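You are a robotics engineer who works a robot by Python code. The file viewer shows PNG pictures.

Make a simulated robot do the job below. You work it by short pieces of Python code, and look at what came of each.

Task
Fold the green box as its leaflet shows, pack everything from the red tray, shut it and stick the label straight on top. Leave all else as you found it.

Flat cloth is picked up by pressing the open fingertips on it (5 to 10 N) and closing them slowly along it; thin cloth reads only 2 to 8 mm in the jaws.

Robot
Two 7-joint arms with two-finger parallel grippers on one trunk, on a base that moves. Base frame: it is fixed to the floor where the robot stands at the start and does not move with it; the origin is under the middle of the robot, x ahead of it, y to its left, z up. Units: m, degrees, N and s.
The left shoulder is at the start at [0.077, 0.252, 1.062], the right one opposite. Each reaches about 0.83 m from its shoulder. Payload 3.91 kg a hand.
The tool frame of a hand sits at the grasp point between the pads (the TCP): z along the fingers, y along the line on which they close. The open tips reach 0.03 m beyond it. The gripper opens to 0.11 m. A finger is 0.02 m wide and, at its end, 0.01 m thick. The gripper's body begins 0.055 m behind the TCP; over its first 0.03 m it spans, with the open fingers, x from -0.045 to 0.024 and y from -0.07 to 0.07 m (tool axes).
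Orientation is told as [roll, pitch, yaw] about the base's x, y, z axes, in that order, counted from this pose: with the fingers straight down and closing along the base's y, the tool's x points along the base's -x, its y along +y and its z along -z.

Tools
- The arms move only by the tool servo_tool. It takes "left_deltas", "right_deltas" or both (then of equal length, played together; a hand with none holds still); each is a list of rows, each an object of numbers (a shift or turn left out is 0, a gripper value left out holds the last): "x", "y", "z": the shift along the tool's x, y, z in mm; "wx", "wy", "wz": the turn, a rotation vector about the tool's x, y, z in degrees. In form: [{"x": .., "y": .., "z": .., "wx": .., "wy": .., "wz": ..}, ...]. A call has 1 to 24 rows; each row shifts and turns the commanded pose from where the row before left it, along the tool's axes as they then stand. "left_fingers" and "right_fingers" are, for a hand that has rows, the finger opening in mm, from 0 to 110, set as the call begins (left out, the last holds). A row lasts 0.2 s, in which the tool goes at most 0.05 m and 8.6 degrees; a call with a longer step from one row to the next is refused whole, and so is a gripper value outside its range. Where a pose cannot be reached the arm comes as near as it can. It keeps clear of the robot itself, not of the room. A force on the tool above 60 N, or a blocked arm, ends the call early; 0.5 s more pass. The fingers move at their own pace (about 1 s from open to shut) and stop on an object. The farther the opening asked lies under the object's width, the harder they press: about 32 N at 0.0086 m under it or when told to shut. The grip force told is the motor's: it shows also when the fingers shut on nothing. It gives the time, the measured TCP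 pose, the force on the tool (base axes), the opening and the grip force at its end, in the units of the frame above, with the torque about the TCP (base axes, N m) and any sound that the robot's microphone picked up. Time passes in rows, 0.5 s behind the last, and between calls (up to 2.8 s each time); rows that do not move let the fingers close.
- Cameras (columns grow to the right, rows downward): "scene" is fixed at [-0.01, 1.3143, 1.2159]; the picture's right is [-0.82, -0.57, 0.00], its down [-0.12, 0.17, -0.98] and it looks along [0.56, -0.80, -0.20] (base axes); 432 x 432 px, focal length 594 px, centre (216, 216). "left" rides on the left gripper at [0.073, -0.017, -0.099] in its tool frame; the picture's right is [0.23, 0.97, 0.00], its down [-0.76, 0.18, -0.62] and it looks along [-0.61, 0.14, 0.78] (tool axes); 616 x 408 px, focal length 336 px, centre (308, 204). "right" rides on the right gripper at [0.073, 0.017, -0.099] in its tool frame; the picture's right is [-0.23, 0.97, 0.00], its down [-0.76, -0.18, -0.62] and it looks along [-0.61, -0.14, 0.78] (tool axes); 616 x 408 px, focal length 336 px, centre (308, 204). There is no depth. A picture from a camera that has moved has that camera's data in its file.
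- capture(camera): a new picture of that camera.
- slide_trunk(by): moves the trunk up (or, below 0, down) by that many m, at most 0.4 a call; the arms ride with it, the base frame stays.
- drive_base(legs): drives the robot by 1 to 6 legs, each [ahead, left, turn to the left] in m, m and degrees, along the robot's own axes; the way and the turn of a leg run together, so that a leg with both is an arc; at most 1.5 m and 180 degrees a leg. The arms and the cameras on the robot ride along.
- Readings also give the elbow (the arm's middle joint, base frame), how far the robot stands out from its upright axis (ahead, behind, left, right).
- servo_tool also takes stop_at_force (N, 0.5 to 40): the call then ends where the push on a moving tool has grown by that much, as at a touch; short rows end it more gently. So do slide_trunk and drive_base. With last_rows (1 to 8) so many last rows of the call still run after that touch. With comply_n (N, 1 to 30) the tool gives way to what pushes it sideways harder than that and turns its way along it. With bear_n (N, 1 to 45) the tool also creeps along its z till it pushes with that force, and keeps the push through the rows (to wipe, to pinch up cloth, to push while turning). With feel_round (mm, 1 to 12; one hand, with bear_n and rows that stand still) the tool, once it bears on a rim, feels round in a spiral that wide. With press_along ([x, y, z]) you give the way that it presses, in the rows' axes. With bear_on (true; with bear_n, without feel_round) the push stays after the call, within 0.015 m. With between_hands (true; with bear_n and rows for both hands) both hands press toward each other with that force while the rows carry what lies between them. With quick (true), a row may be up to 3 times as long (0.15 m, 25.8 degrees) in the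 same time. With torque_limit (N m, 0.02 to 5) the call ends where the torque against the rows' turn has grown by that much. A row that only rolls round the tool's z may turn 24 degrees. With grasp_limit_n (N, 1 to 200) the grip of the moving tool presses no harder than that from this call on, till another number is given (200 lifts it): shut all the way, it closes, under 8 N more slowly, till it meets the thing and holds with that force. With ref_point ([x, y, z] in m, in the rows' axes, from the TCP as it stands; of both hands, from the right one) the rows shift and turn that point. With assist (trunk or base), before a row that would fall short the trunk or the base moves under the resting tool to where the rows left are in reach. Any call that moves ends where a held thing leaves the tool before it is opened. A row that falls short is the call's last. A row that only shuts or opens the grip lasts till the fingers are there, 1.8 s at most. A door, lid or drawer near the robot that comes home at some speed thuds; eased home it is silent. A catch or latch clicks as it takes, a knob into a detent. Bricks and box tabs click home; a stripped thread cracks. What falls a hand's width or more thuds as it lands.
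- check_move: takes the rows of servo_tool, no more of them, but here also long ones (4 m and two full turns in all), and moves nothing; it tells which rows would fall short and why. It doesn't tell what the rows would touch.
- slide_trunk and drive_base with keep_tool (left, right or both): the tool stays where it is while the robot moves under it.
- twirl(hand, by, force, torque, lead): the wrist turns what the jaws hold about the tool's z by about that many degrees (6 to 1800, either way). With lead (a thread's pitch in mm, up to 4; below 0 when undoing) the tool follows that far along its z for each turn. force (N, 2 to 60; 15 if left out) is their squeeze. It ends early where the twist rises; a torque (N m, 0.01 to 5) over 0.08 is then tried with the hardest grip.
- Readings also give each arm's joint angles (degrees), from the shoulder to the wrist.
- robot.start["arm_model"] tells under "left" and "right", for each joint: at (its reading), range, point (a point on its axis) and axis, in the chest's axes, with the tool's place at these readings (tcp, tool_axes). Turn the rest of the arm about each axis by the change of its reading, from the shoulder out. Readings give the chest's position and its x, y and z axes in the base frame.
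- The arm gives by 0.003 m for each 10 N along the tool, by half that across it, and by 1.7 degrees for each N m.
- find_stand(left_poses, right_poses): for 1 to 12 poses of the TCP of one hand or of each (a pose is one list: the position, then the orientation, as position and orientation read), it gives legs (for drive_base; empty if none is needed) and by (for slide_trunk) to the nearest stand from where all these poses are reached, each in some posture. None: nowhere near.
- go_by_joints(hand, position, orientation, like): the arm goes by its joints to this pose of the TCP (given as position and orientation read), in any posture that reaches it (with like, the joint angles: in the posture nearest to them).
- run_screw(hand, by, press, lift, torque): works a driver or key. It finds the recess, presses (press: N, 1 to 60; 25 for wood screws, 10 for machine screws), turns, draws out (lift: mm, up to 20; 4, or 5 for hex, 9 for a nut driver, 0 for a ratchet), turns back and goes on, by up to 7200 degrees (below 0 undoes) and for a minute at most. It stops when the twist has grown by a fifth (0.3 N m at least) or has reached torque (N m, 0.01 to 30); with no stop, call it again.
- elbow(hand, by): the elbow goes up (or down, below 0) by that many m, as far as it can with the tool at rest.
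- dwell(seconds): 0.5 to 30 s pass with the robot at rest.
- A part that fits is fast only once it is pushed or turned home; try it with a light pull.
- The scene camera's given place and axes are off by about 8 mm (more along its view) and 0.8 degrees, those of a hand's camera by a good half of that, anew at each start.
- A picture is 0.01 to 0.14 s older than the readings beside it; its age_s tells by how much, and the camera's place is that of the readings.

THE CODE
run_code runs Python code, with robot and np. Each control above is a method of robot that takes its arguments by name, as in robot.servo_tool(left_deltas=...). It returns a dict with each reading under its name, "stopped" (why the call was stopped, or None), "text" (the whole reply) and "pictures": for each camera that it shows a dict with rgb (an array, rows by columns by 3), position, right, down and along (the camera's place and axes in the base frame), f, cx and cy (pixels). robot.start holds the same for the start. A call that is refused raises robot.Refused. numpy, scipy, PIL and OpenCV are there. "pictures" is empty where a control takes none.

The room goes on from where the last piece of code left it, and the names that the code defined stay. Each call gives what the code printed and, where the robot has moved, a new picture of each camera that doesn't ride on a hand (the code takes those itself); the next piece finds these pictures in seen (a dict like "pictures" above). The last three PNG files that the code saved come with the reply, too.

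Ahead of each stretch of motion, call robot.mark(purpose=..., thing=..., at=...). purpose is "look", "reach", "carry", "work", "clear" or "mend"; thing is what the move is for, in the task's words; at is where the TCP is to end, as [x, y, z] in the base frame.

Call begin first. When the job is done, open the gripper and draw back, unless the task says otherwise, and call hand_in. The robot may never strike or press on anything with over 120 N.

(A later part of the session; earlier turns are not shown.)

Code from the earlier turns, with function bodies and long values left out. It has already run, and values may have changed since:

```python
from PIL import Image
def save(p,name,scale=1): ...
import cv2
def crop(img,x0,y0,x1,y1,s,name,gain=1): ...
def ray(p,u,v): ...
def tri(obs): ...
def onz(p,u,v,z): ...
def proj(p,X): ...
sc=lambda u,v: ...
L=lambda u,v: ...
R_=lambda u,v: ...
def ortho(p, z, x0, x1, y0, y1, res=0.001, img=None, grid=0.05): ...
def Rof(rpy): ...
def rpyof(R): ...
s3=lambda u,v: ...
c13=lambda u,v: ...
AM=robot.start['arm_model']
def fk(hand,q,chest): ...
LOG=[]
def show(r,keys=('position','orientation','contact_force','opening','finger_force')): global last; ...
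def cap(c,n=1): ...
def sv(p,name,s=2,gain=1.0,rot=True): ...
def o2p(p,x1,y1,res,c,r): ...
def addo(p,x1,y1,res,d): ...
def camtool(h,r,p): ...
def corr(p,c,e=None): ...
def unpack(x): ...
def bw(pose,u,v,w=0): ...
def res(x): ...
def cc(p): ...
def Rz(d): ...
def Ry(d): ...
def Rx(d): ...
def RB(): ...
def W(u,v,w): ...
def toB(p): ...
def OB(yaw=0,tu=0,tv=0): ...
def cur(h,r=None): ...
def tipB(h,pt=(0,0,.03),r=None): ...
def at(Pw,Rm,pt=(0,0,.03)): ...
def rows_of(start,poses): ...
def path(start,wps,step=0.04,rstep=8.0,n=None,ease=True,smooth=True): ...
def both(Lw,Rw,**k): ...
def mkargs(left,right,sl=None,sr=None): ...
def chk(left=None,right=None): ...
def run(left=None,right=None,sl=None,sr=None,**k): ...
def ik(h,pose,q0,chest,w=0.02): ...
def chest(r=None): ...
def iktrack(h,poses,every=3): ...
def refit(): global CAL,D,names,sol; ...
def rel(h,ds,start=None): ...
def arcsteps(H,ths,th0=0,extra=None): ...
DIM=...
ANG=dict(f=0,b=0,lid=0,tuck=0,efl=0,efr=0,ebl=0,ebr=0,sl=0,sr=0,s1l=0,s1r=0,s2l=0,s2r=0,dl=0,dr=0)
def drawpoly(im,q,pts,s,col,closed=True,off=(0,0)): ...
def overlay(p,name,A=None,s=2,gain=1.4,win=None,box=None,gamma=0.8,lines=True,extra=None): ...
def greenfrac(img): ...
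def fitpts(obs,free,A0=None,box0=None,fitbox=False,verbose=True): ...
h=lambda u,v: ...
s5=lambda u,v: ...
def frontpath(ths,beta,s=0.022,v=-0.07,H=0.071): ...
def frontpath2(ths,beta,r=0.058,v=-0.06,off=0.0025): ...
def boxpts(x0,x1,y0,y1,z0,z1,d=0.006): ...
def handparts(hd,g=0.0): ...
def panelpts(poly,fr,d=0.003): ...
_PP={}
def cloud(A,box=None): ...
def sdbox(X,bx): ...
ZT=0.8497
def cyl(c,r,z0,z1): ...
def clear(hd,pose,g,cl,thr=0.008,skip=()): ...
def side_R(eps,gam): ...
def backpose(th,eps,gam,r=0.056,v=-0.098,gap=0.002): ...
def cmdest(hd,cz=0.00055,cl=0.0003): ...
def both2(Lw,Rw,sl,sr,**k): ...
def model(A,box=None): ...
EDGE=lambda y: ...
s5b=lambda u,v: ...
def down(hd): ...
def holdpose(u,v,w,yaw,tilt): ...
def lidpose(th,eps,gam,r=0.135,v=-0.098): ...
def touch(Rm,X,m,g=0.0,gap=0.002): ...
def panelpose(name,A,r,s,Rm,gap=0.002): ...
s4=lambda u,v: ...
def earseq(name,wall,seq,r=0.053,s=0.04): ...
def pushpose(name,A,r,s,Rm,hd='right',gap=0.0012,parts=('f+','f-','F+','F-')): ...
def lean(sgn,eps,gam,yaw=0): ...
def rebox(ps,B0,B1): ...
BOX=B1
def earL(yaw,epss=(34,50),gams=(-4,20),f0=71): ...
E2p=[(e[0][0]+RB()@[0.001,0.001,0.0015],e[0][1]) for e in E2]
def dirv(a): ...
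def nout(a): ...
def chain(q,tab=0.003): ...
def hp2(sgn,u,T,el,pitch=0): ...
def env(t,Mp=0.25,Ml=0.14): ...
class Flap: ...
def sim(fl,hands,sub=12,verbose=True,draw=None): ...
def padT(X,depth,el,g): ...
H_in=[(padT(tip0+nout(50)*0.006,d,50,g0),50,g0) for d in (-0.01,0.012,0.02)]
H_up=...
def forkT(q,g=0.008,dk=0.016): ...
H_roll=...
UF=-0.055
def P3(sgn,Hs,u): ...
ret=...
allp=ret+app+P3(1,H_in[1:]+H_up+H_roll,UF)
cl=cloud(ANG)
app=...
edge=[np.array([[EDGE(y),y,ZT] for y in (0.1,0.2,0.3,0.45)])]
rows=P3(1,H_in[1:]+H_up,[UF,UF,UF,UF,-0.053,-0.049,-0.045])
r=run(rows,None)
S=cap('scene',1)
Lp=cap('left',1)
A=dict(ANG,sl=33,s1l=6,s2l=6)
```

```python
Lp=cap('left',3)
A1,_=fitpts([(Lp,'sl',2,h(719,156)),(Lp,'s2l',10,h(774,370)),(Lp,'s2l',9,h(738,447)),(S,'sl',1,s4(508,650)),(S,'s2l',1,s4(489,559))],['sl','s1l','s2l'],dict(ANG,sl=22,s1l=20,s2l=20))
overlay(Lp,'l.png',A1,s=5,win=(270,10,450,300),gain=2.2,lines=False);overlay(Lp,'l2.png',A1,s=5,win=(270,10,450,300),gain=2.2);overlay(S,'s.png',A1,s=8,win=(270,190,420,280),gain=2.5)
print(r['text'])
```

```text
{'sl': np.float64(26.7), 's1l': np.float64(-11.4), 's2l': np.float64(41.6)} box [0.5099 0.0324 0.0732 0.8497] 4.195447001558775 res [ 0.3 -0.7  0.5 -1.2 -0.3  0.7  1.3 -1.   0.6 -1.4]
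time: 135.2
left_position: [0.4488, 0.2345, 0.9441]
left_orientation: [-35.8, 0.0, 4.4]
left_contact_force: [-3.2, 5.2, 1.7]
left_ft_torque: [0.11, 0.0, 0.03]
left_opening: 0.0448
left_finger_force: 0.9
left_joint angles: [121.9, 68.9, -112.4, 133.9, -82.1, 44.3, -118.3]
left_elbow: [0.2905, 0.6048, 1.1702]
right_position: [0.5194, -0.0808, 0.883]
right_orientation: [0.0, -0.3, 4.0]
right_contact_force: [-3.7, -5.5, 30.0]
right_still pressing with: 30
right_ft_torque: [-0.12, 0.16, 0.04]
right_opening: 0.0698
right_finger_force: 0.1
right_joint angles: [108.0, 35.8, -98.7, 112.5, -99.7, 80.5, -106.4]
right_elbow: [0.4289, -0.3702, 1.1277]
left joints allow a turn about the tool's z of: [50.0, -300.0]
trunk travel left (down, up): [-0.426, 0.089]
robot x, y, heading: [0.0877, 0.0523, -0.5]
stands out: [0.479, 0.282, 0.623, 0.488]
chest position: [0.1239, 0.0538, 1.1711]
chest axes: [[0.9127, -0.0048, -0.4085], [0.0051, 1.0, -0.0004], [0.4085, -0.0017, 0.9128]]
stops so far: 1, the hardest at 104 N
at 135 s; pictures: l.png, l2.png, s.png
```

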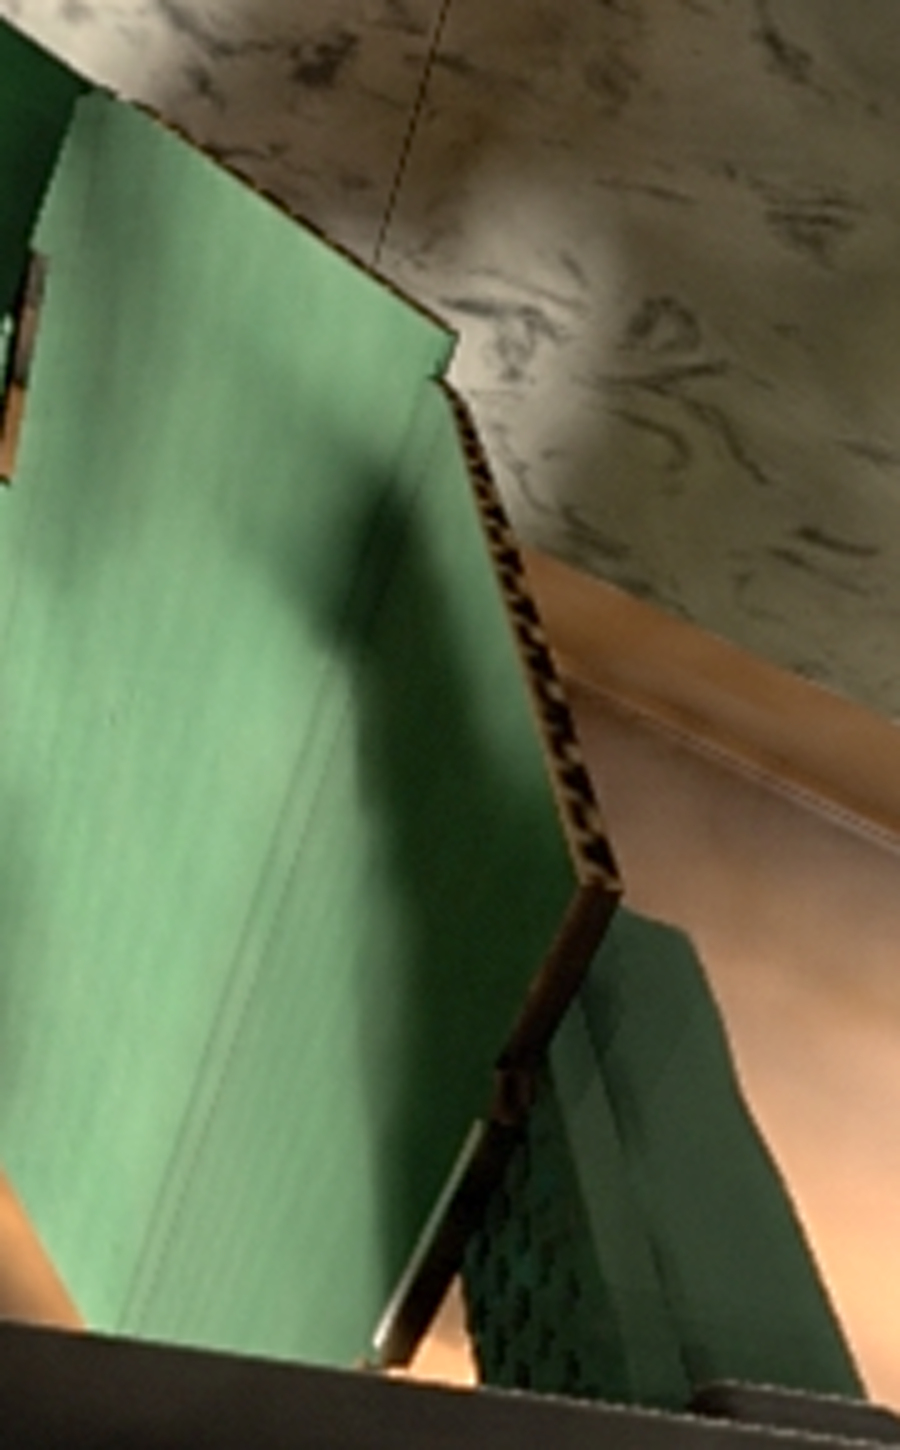

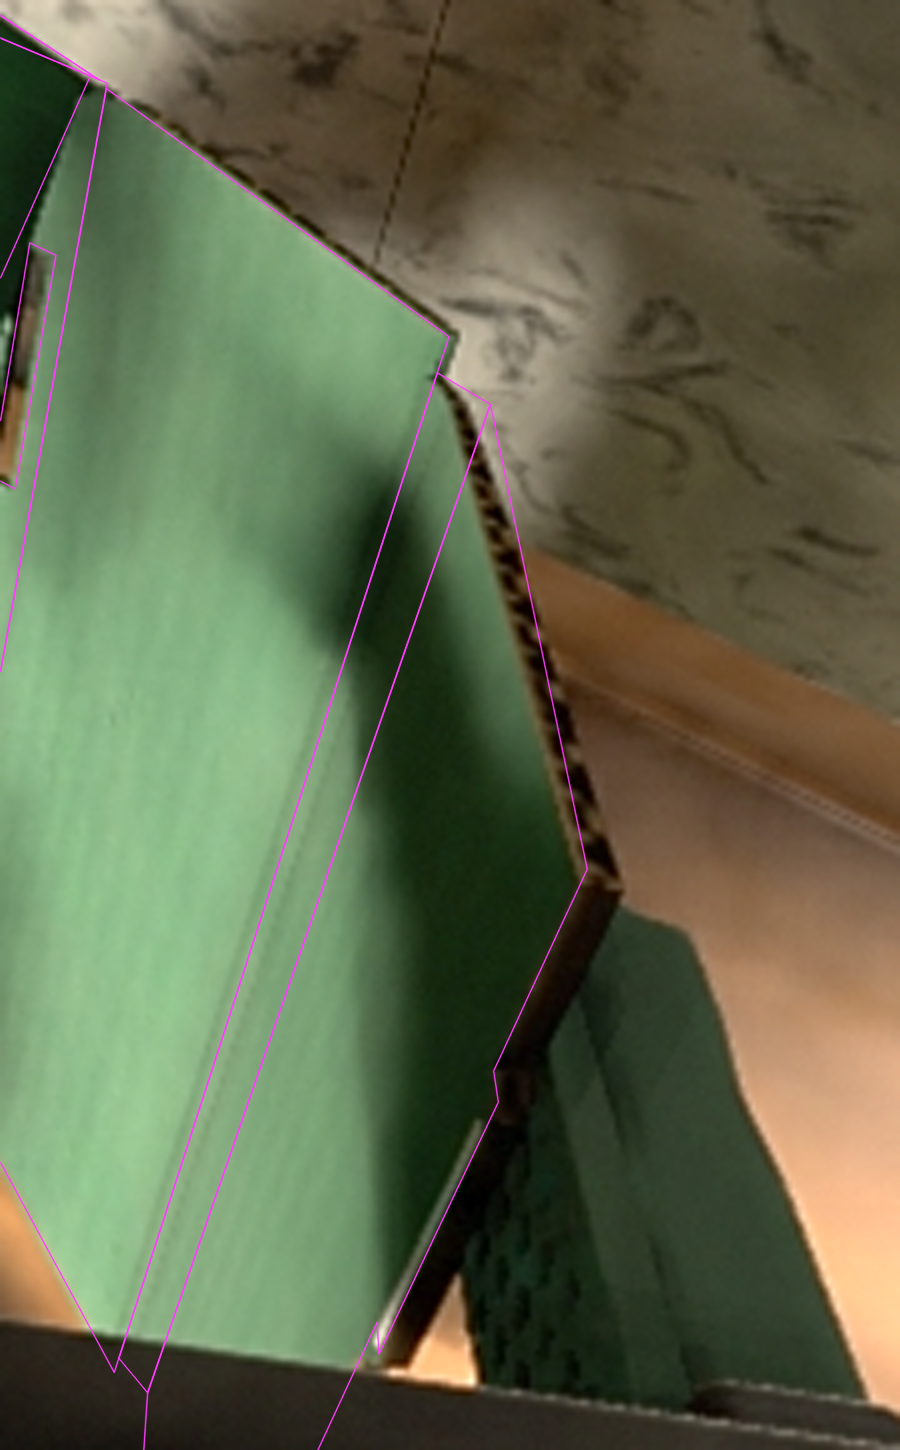

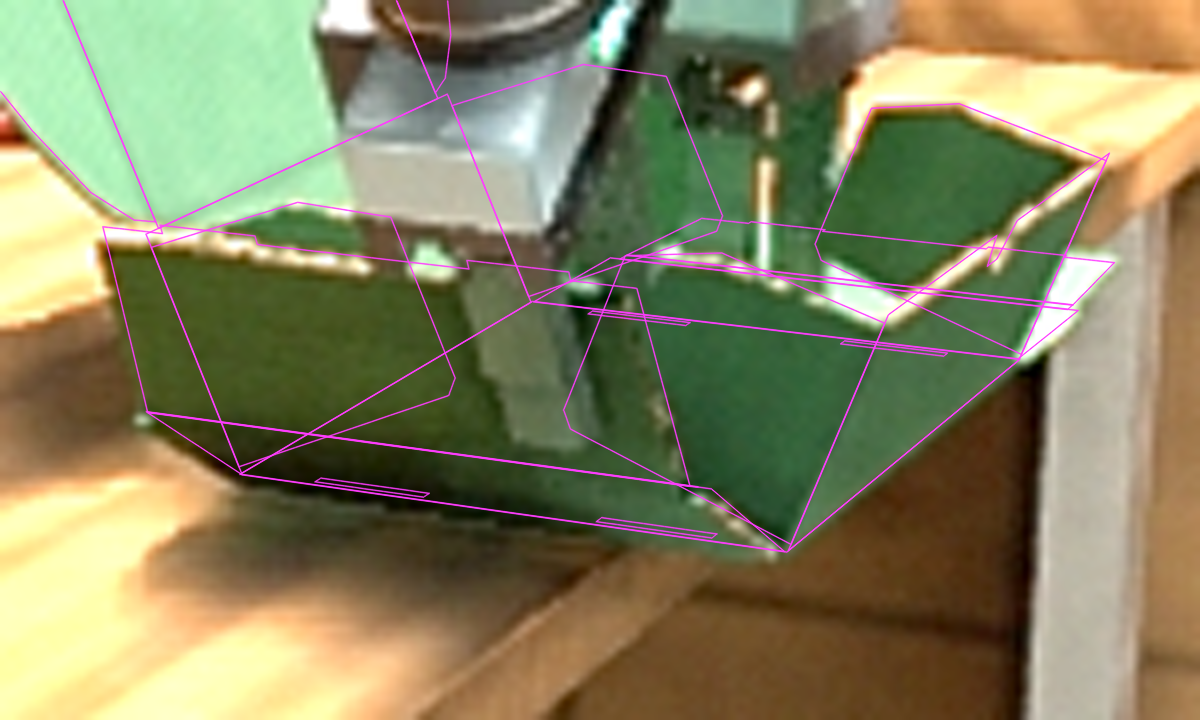

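```python
DIM['br']=0.0053;DIM['Hi']=0.0715
for k in ('s1l','s1r','s2l','s2r'): _PP.pop(k,None)
def step(s,hand,it=60):
    if s.hand is None: s.hand=hand
    q0=s.q.copy();h0=s.hand
    def tau(q,keep=False):
        P,cs=s.contacts(q,hand);t=np.array([-s.M(i,q[i])*(1.25 if i==0 else 1)-0.015*np.tanh((q[i]-q0[i])/0.05)-0.002*(q[i]-q0[i]) for i in range(3)]);Fs={}
        for key,j,X,nn,pen in cs:
            N=2500*pen;tt=np.array([-nn[1],nn[0]]);inward=-nout(hand[1])*(1 if key[0]=='o' else -1)
            mu=s.mup if nn@inward>0.25 else 0.43
            vc=sum(np.radians(q[i]-q0[i])*np.array([-(X-P[i])[1],(X-P[i])[0]]) for i in range(j+1))
            vh=hand[0]-h0[0]+np.radians(hand[1]-h0[1])*np.array([-(X-hand[0])[1],(X-hand[0])[0]])-inward*(hand[2]-h0[2])/2
            F=N*nn+tt*mu*N*np.tanh((vh-vc)@tt/0.00015);Fs[key]=F
            for i in range(j+1): r=X-P[i];t[i]+=r[0]*F[1]-r[1]*F[0]
        if q[0]>90: t[0]-=min(0.2,0.02*(q[0]-90))
        if q[0]<0: t[0]-=0.5*q[0]
        if P[3][1]<0.0015 and sum(q)>180:
            F=np.array([0,3000*(0.0015-P[3][1])]);Fs['floor']=F
            for i in range(3): r=P[3]-P[i];t[i]+=r[0]*F[1]
        return (t,Fs) if keep else t
    q=q0.copy()
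    for k in range(it):
        t=tau(q)
        if np.abs(t).max()<1e-3: break
        J=np.array([(tau(q+d)-t)/1e-3 for d in np.eye(3)*1e-3]).T
        try: dq=-np.linalg.solve(J-np.eye(3)*0.003,t)
        except: dq=t*10
        if dq@t<0: dq=t*10
        dq*=min(1,1.0/np.abs(dq).max());al=1
        while al>0.02 and tau(q+al*dq)@dq<-0.5*(t@dq): al*=0.5
        q=q+al*dq
    s.q=q;s.mx=np.maximum(s.mx,q);s.hand=hand;s.F=tau(q,True)[1];return q
Flap.step=step;Flap.mup=1.5
def forkT(q,g=0.008,depth=0.056):
    P=chain(q);ab=sum(q);el=ab+np.degrees((g-0.0015)/depth)
    return (P[3]+0.00075*nout(ab)-depth*dirv(el)-g/2*nout(el),el,g)
H_roll=[forkT((t,b/2,b/2)) for t,b in [(28,27),(30,33),(30,41),(29,50),(28,59),(27,68),(26,77),(25,86),(24,95)]]
for soft in (False,True):
    fl=sim(Flap(soft=soft),H_in+H_up,verbose=False);print(np.round(fl.q),fl.F)
    sim(fl,H_roll,draw='sim.png' if not soft else None)
```

```text
[ 0. -0. -0.] {}
0 T [203.  53.] el 62 g 8 q [ 0. -0. -0.] depth -12 {}
1 T [199.  57.] el 70 g 8 q [ 0. -0. -0.] depth -27 {}
2 T [197.  59.] el 78 g 8 q [ 0. -0. -0.] depth -40 {}
3 T [195.  59.] el 86 g 8 q [ 0. -0. -0.] depth -52 {}
4 T [193.  59.] el 94 g 8 q [ 0. -0. -0.] depth -63 {}
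5 T [190.  58.] el 102 g 8 q [ 0. -0. -0.] depth -73 {}
6 T [188.  57.] el 110 g 8 q [ 0. -0. -0.] depth -82 {}
7 T [186.  56.] el 118 g 8 q [ 0. -0. -0.] depth -90 {}
8 T [183.  54.] el 126 g 8 q [ 0. -0. -0.] depth -96 {}
[ 0. -0. -0.] {}
0 T [203.  53.] el 62 g 8 q [ 0. -0. -0.] depth -12 {}
1 T [199.  57.] el 70 g 8 q [ 0. -0. -0.] depth -27 {}
2 T [197.  59.] el 78 g 8 q [ 0. -0. -0.] depth -40 {}
3 T [195.  59.] el 86 g 8 q [ 0. -0. -0.] depth -52 {}
4 T [193.  59.] el 94 g 8 q [ 0. -0. -0.] depth -63 {}
5 T [190.  58.] el 102 g 8 q [ 0. -0. -0.] depth -73 {}
6 T [188.  57.] el 110 g 8 q [ 0. -0. -0.] depth -82 {}
7 T [186.  56.] el 118 g 8 q [ 0. -0. -0.] depth -90 {}
8 T [183.  54.] el 126 g 8 q [ 0. -0. -0.] depth -96 {}
at 135 s; pictures: sim.png
```

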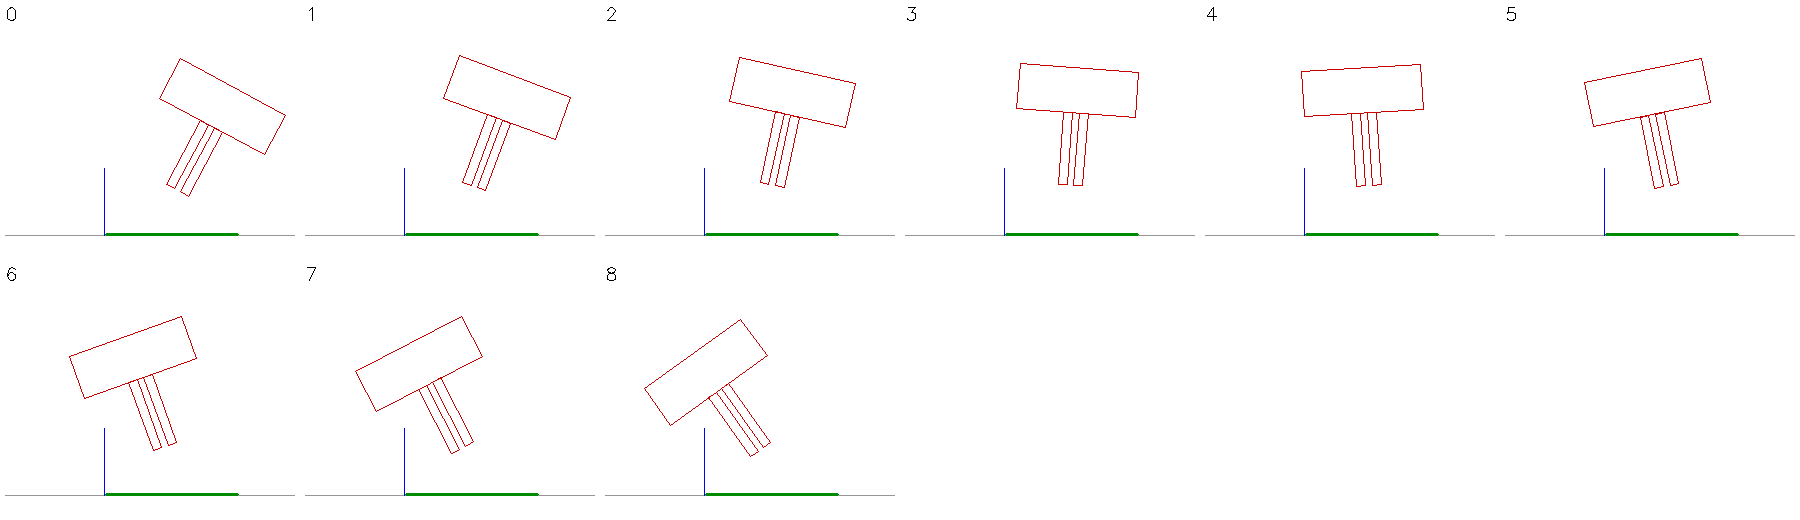

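```python
T0=np.array([0.1885,0.0701])
import copy
H_roll=[forkT((t,b/2,b/2)) for t,b in [(38,20),(38,27),(37,36),(35,46),(33,56),(31,66),(29,76),(27,86),(25,96)]]
for soft in (False,True):
    fl=Flap((26.5,14.5,14.5),(26.5,14.5,14.5),soft=soft)
    sim(fl,[(T0,54.2,0.0448),(T0,54.2,0.035),(T0,54.2,0.02),(T0+[0.001,0],56,0.008)]+H_roll,draw='sim.png' if not soft else None)
```

```text
0 T [188.  70.] el 54 g 45 q [27. 13. 12.] depth 50 {'op3': [-1.6, 0.5]}
1 T [188.  70.] el 54 g 35 q [29. 13. 12.] depth 51 {'op3': [-1.8, -0.3], 'o02': [-1.4, -0.2]}
2 T [188.  70.] el 54 g 20 q [34. 11. 10.] depth 53 {'op3': [-0.5, -0.2], 'o02': [-5.0, -1.7]}
3 T [190.  70.] el 56 g 8 q [38. 10.  9.] depth 54 {'op3': [-0.6, 0.1], 'o02': [-1.9, 0.2]}
4 T [195.  65.] el 65 g 8 q [37. 10. 10.] depth 56 {'op3': [-2.6, -1.1]}
5 T [192.  66.] el 72 g 8 q [39. 13. 12.] depth 56 {'op3': [-2.3, 0.3], 'i12': [0.7, -0.5]}
6 T [191.  67.] el 80 g 8 q [38. 18. 15.] depth 57 {'op3': [-2.9, -0.0], 'i12': [1.5, -0.9]}
7 T [190.  66.] el 88 g 8 q [36. 26. 17.] depth 57 {'op3': [-2.9, -0.3], 'i12': [1.8, -0.7]}
8 T [188.  64.] el 96 g 8 q [34. 33. 20.] depth 57 {'op3': [-2.8, -0.8], 'i12': [1.8, -0.4]}
9 T [187.  63.] el 104 g 8 q [32. 38. 25.] depth 57 {'op3': [-2.6, -1.2], 'i12': [1.6, -0.2]}
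10 T [185.  61.] el 112 g 8 q [30. 44. 29.] depth 58 {'op3': [-2.4, -1.6], 'i12': [1.3, 0.0]}
11 T [184.  58.] el 120 g 8 q [28. 50. 33.] depth 58 {'op3': [-2.0, -1.9], 'i12': [0.9, 0.1]}
12 T [182.  55.] el 128 g 8 q [26. 56. 37.] depth 58 {'op3': [-1.7, -2.2], 'i12': [0.5, 0.1]}
0 T [188.  70.] el 54 g 45 q [30. 10. 10.] depth 51 {'op3': [-2.6, 0.1]}
1 T [188.  70.] el 54 g 35 q [32. 10. 10.] depth 52 {'op3': [-2.9, -0.3]}
2 T [188.  70.] el 54 g 20 q [35. 10.  9.] depth 54 {'op3': [-2.3, -0.7], 'o02': [-1.5, -0.4]}
3 T [190.  70.] el 56 g 8 q [39.  8.  8.] depth 55 {'op3': [-1.6, 0.2], 'o02': [-0.4, 0.1]}
4 T [195.  65.] el 65 g 8 q [39.  9.  9.] depth 56 {'op3': [-3.0, -0.1], 'i12': [0.6, -1.1]}
5 T [192.  66.] el 72 g 8 q [39. 12. 11.] depth 57 {'op3': [-3.6, 0.2], 'i12': [1.6, -1.6]}
6 T [191.  67.] el 80 g 8 q [39. 17. 14.] depth 57 {'op3': [-4.6, -0.8], 'i12': [2.4, -1.9]}
7 T [190.  66.] el 88 g 8 q [37. 28. 14.] depth 57 {'op3': [-3.8, -0.3], 'i12': [3.0, -0.9]}
8 T [188.  64.] el 96 g 8 q [34. 40. 12.] depth 58 {'op3': [-3.4, -0.4], 'i12': [3.2, -0.3]}
9 T [187.  63.] el 104 g 8 q [32. 51. 12.] depth 58 {'op3': [-3.2, -0.8], 'i12': [3.4, 0.2]}
10 T [185.  61.] el 112 g 8 q [30. 62. 11.] depth 58 {'op3': [-3.0, -1.2], 'i12': [3.6, 0.7]}
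11 T [184.  58.] el 120 g 8 q [27. 72. 11.] depth 58 {'op3': [-2.8, -1.7], 'i12': [3.8, 1.2]}
12 T [182.  55.] el 128 g 8 q [25. 82. 11.] depth 58 {'op3': [-2.5, -2.3], 'i12': [4.1, 1.8]}
at 135 s; pictures: sim.png
```

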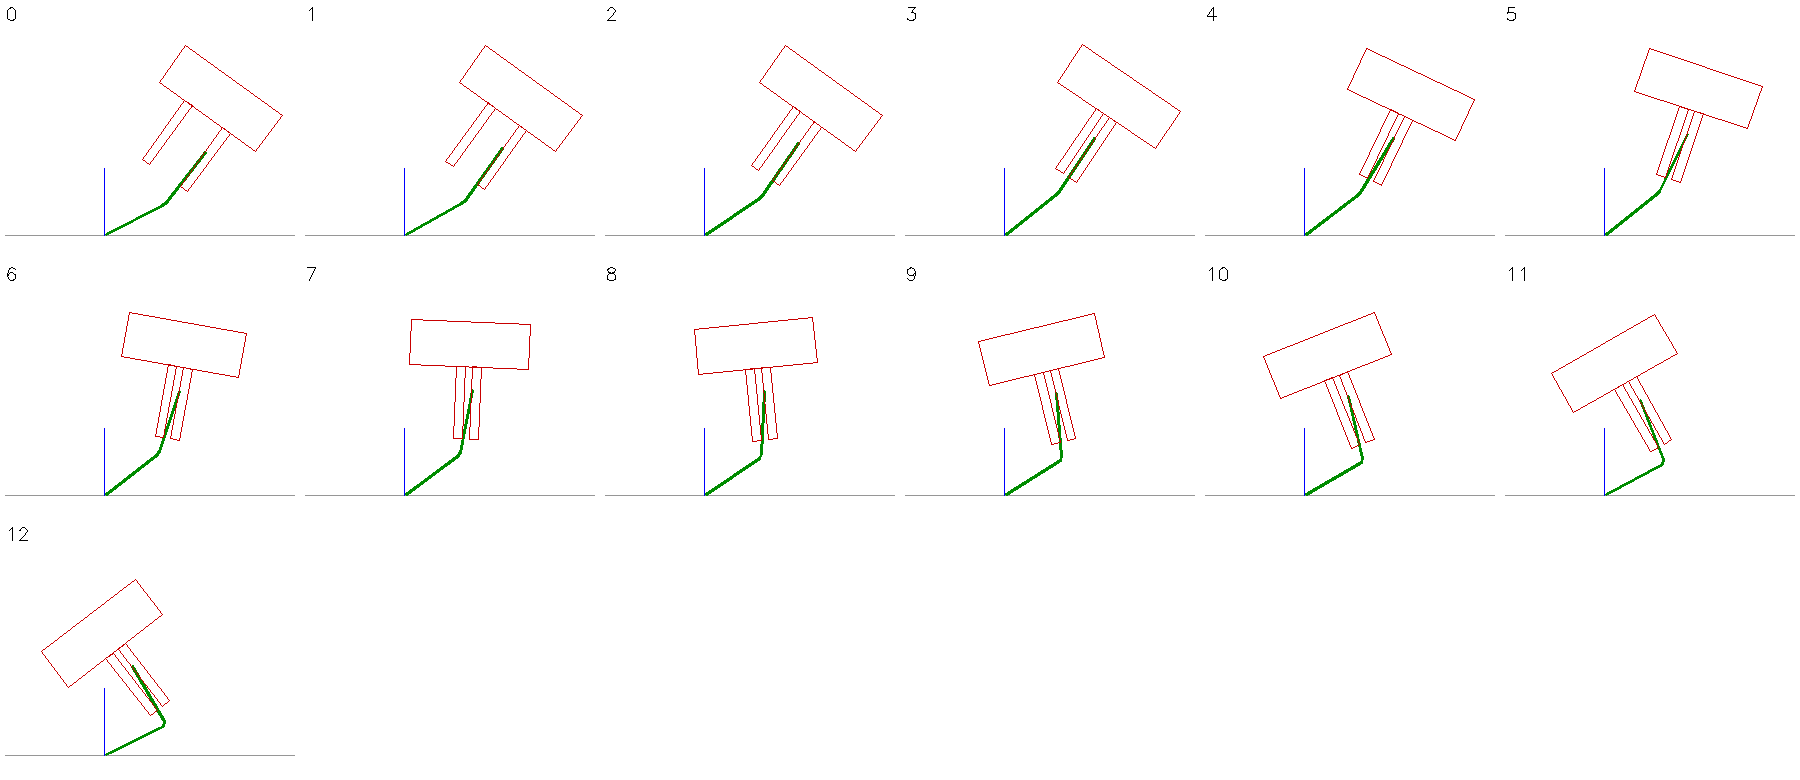

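```python
rows=P3(1,[(np.array([0.193,0.069]),58,0.008)]+H_roll,-0.047);rows+= [rows[-1]]*3
print(robot.check_move(**mkargs(rows,None))['text'][:300])
robot.mark(purpose='work',thing='roll the left inner wall of the green box over',at=[float(x) for x in rows[-1][0]])
r=run(rows,None,left_fingers=8);cmdL=rows[-1]
print('right',tipB('right'),r['right_contact_force'],r['left_ft_torque'])
S=cap('scene',2);Lp=cap('left',2)
A=dict(ANG,sl=26,s1l=47,s2l=47)
overlay(S,'s.png',A,s=8,win=(270,170,420,280),gain=2);overlay(Lp,'l.png',A,gain=2);overlay(Lp,'l2.png',A,s=5,win=(220,0,450,280),gain=2.2,lines=False)
```

```text
every row is in reach
t 137.9 stopped None
  left [0.4528, 0.1917, 0.9284] [37.6, 0.0, 4.3] [0.7, -3.4, 0.2] 0.0095 4.5 q [128.9, 10.4, -121.7, 113.0, -79.0, 94.8, -80.1] elb [0.4698, 0.3396, 1.2405]
  right [0.5195, -0.0807, 0.883] [0.1, -0.3, 3.9] [-1.9, -2.3, 30.5] 0.0698 0.1 q [107.2, 35.6, -99.0, 112.0, -100.1, 80.0, -106.5] elb [0.4252, -0.3699, 1.1297]
   ["left joints allow a turn about the tool's z of: [90.0, -260.0]", 'stops so far: 1, the hardest at 104 N']
   left err mm [ 1.7 -0.8  0.1] deg [-0.1 -0.   0.1] tipB [-0.0453  0.1813  0.0549] F_B [ 0.4 -3.4  0.2]
right [ 0.0015 -0.1135  0.0033] [-1.9, -2.3, 30.5] [-0.28, 0.03, -0.01]
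at 138 s; pictures: scene, s.png, l.png, l2.png
```

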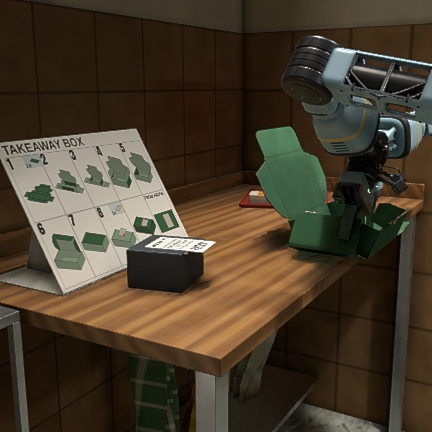

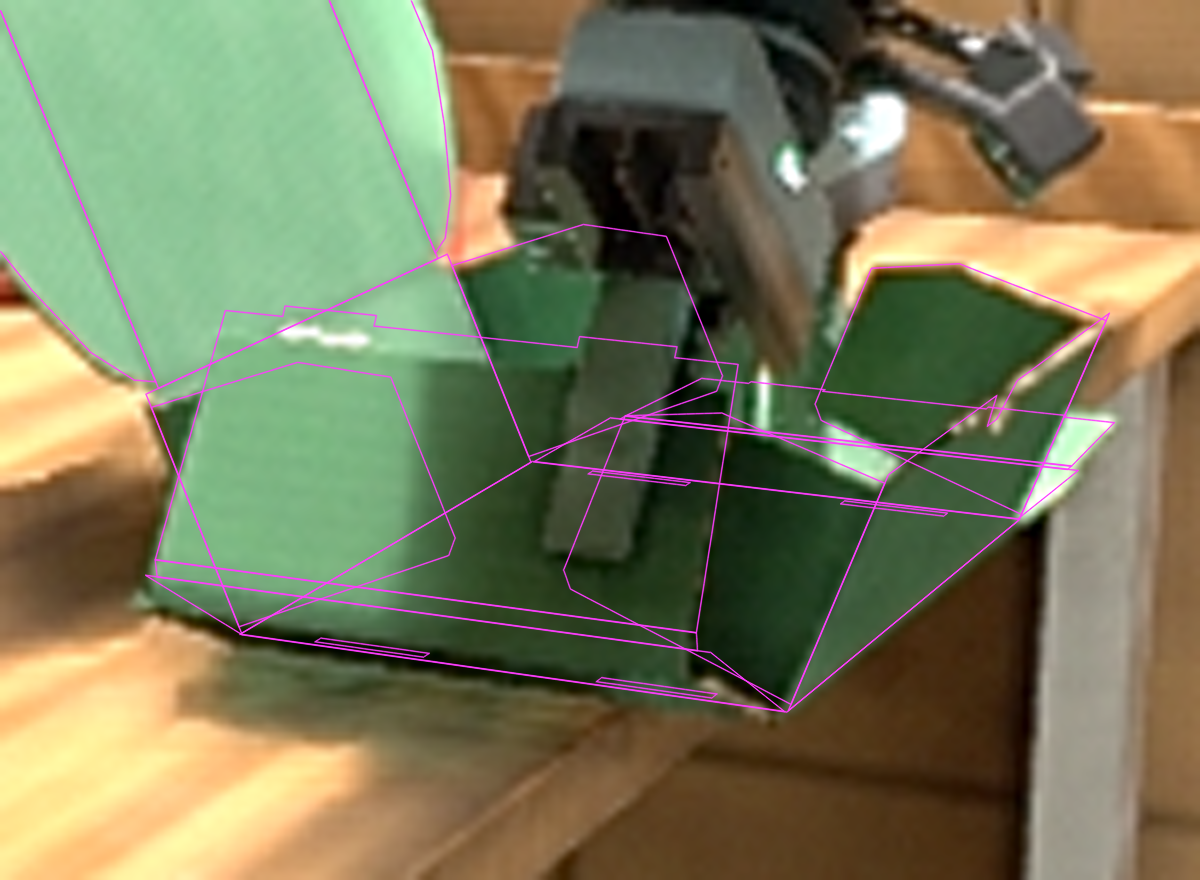

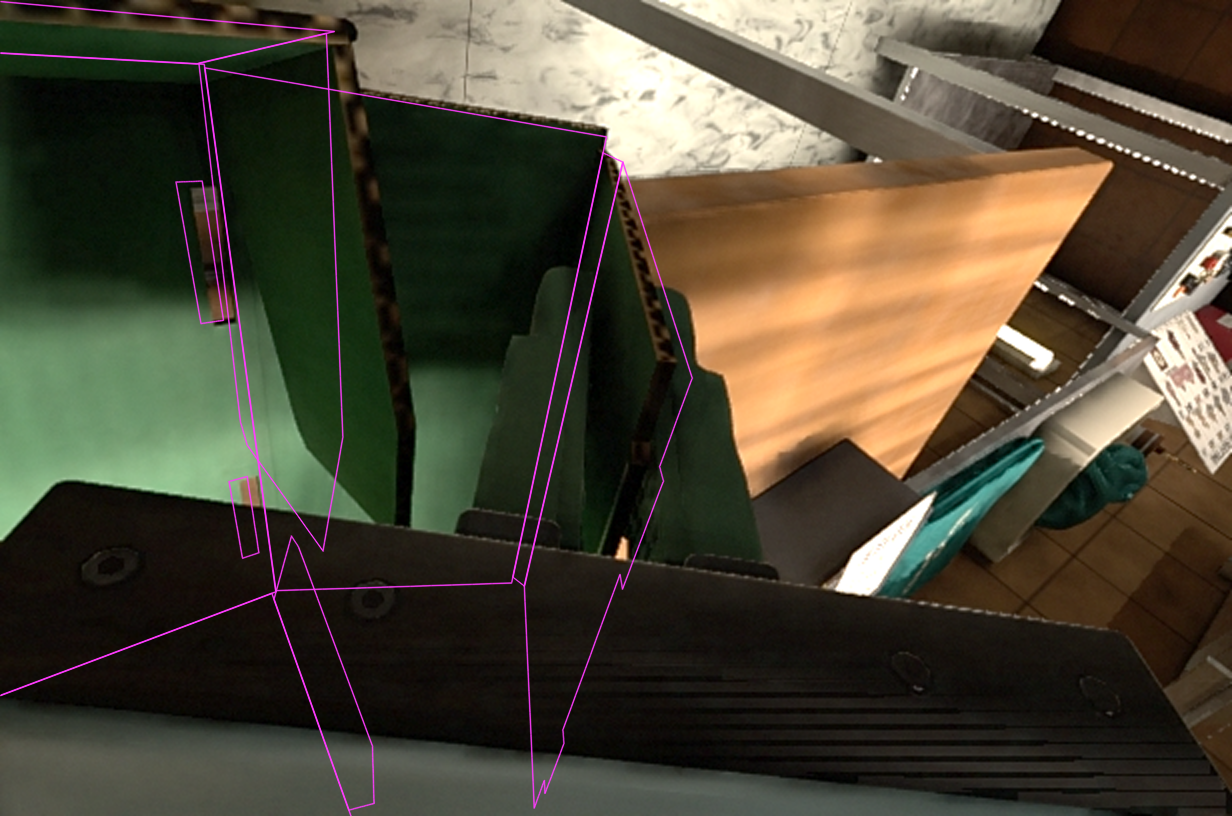

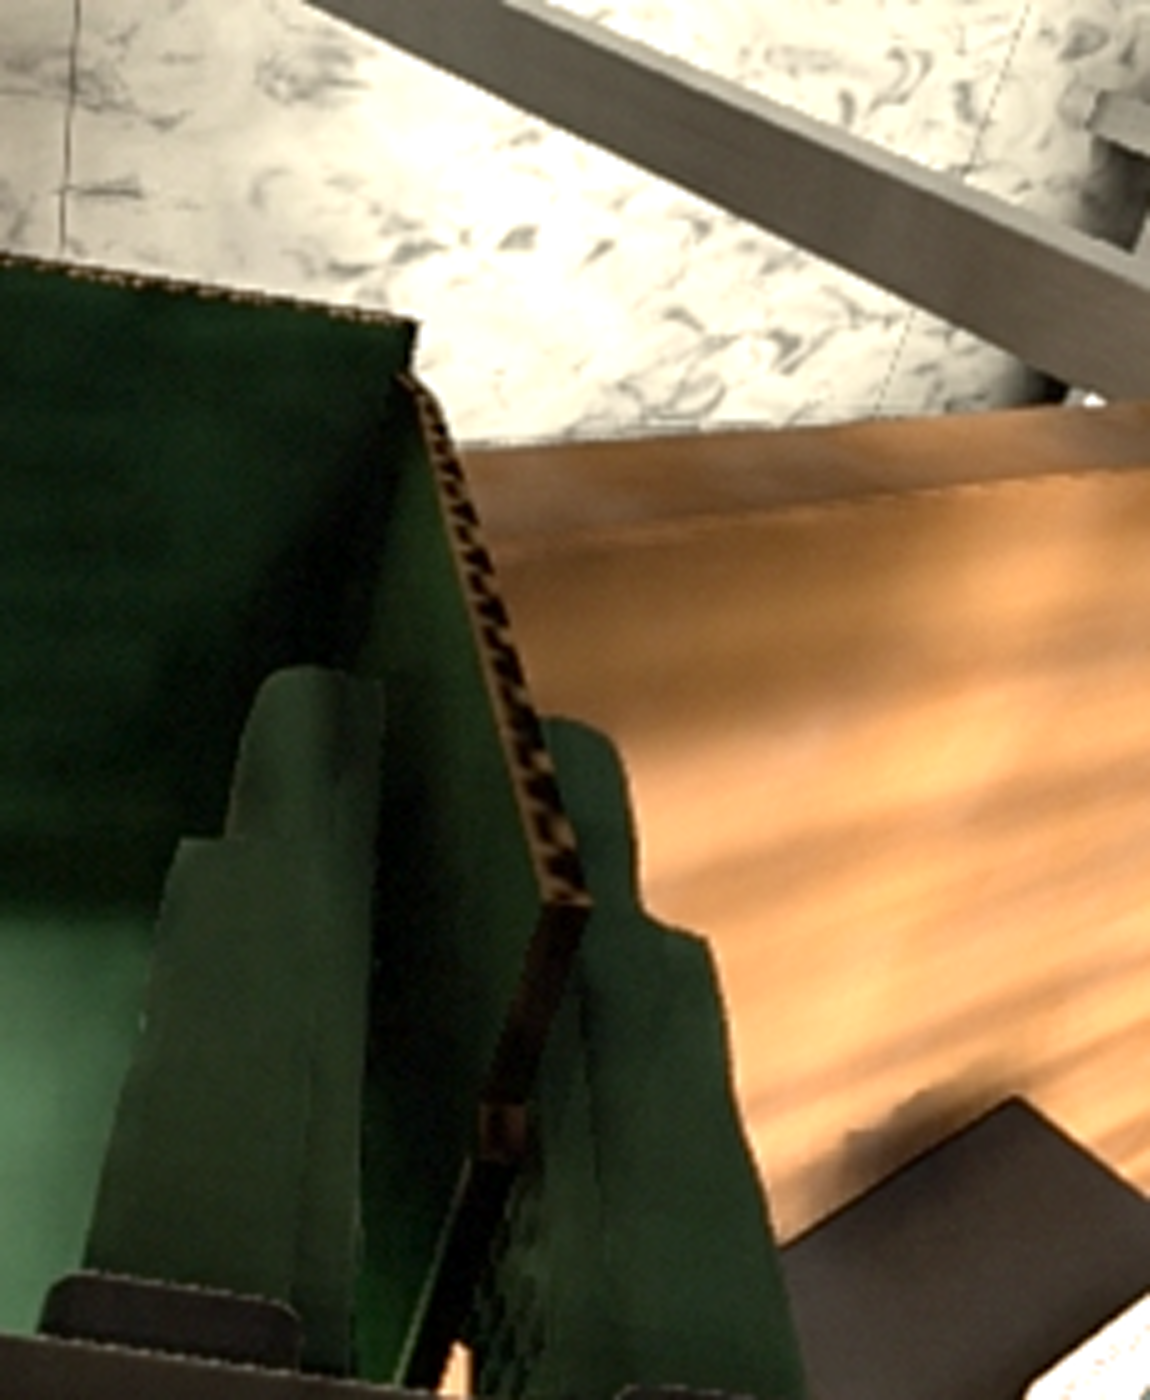

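```python
Rp=cap('right',2)
c5=lambda x,y,o=(220,0),s=5:np.array([(x+.5)/s-.5+o[0],(y+.5)/s-.5+o[1]])
obs=[(Lp,'slot-11',3,h(213,324)),(Lp,'slot-11',0,h(235,322)),(Lp,'slot-11',1,h(191,188)),(Lp,'sl',2,c5(413,328)),(Lp,'s1l',3,c5(398,376)),(Lp,'s2l',10,c5(541,901)),(Lp,'s2l',9,c5(481,1105)),(Lp,'ebl',0,h(0,0))][:-1]
print(model(ANG)[0]['slot-11']-0, [toB(x) for x in model(ANG)[0]['slot-11']])
obs=[(Lp,'slot-11',0,h(235,322)),(Lp,'slot-11',1,h(213,324)),(Lp,'slot-11',2,h(191,188)),(Lp,'slot-11',3,h(216,187)),(Lp,'slot11',2,h(240,478)),(Lp,'slot11',3,h(258,476))]+obs[3:]
A1,B1=fitpts(obs,['sl','s1l','s2l'],dict(ANG,sl=22,s1l=48,s2l=48),BOX,True)
overlay(Lp,'l.png',A1,gain=2.5,box=B1);overlay(Rp,'r.png',A1,box=B1);overlay(Lp,'l2.png',A1,s=14,win=(270,45,340,115),gain=3,box=B1,lines=False)
```

```text
[[0.4767 0.1467 0.8512]
 [0.4771 0.1423 0.8512]
 [0.4451 0.14   0.8512]
 [0.4448 0.1444 0.8512]] [array([-0.0247,  0.1164,  0.0015]), array([-0.0247,  0.112 ,  0.0015]), array([-0.0567,  0.112 ,  0.0015]), array([-0.0567,  0.1164,  0.0015])]
{'sl': np.float64(20.9), 's1l': np.float64(89.1), 's2l': np.float64(11.2)} box [0.5113 0.0349 0.0764 0.8497] 4.374846047997153 res [ 0.2  0.6  0.2  1.3 -0.5 -0.1 -0.2 -0.2 -0.2  2.  -0.2  0.5  0.8  0.3  2.1 -1.7  0.9 -1.8 -0.9  0.7]
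at 138 s; pictures: l.png, r.png, l2.png
```

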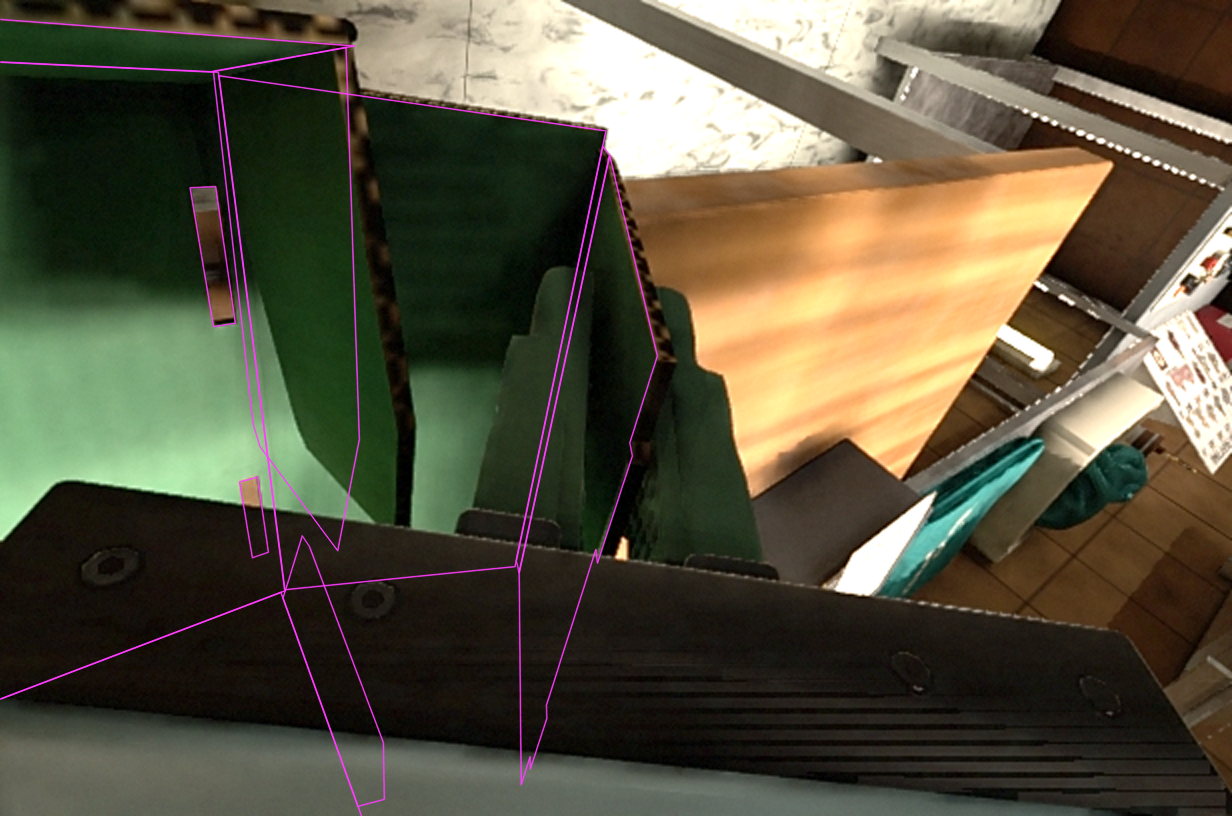

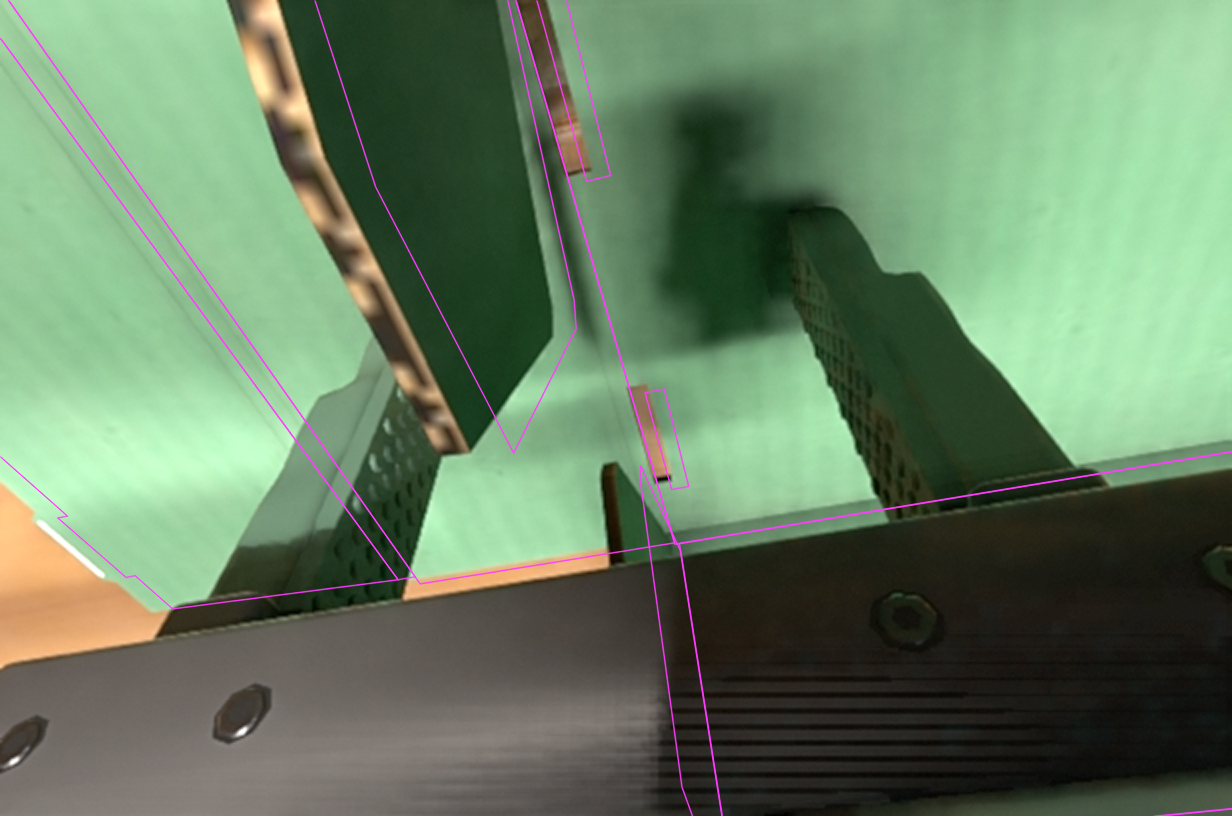

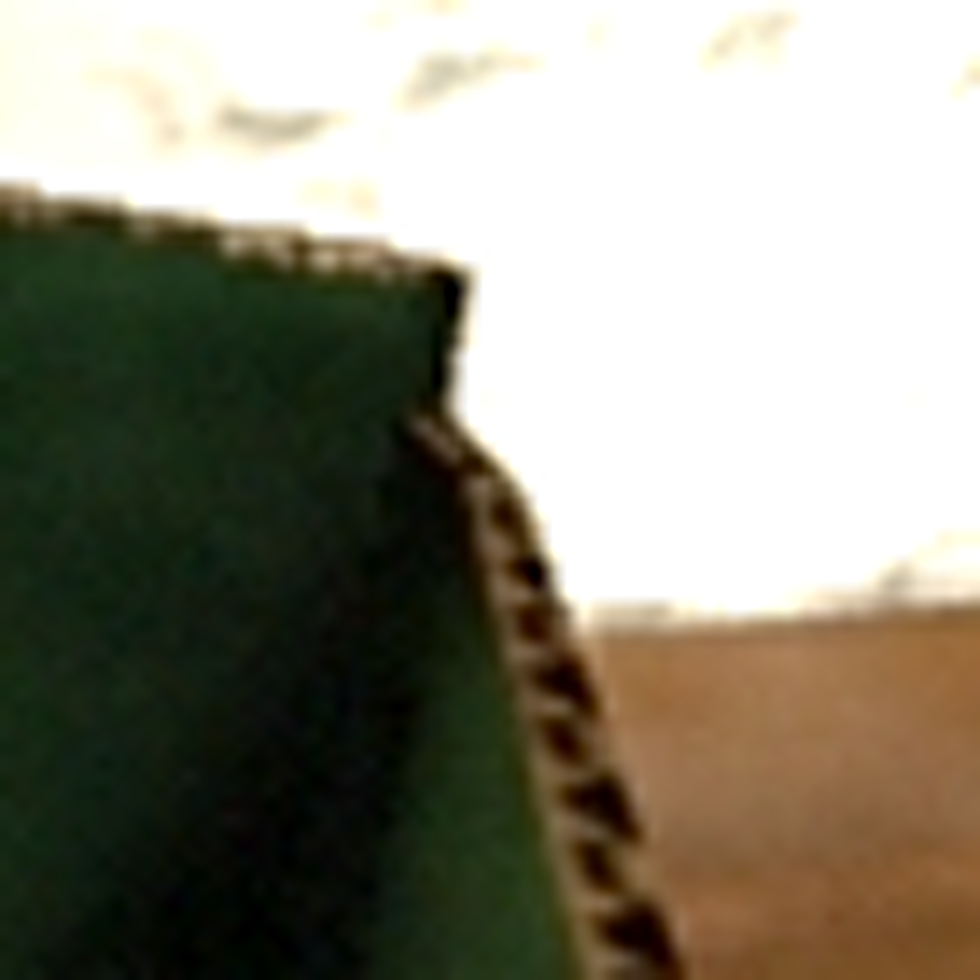

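```python
Ls=[]
for i,p in enumerate(LOG[-32:]):
    if p['cam']=='left':
        if Ls and np.linalg.norm(np.array(Ls[-1]['position'])-p['position'])<0.002: Ls[-1]=p
        else: Ls.append(p)
print(len(Ls),[np.round(toB(p['position']),3) for p in Ls])
M=model(ANG)[0];tiles=[];TI=[]
for p in Ls[-6:]+[Rp]:
    for k in (('slot-11','slot11') if p['cam']=='left' else ('slot-1-1','slot1-1')):
        uv=np.array([proj(cc(p),X) for X in M[k]]);c=np.round(uv.mean(0)).astype(int)
        if not(0<c[0]<616 and 0<c[1]<300): continue
        o=c-40;im=np.pad(p['rgb'],((100,100),(100,100),(0,0)))[o[1]+100:o[1]+180,o[0]+100:o[0]+180]
        im=cv2.resize((np.clip(im/np.percentile(im,99.5),0,1)**0.7*255).astype(np.uint8),None,fx=5,fy=5,interpolation=cv2.INTER_CUBIC)
        for j,x in enumerate(uv):
            q=((x-o+.5)*5-.5).round().astype(int);cv2.circle(im,tuple(map(int,q)),2,(255,0,255),-1);cv2.putText(im,str(j),(int(q[0])+4,int(q[1])),0,0.4,(255,0,255))
        cv2.putText(im,'%d %s'%(len(TI),k),(5,15),0,0.5,(255,255,0));tiles.append(im);TI.append((p,k,o))
while len(tiles)%4: tiles.append(tiles[0]*0)
Image.fromarray(np.vstack([np.hstack(tiles[i:i+4]) for i in range(0,len(tiles),4)])).save('m.png')
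```

```text
8 [array([-0.063,  0.295,  0.112]), array([0.112, 0.242, 0.161]), array([-0.024,  0.124,  0.151]), array([-0.205,  0.259,  0.111]), array([-0.108,  0.161,  0.15 ]), array([-0.132,  0.335,  0.126]), array([-0.121,  0.249,  0.185]), array([-0.119,  0.088,  0.146])]
at 138 s; pictures: m.png
```

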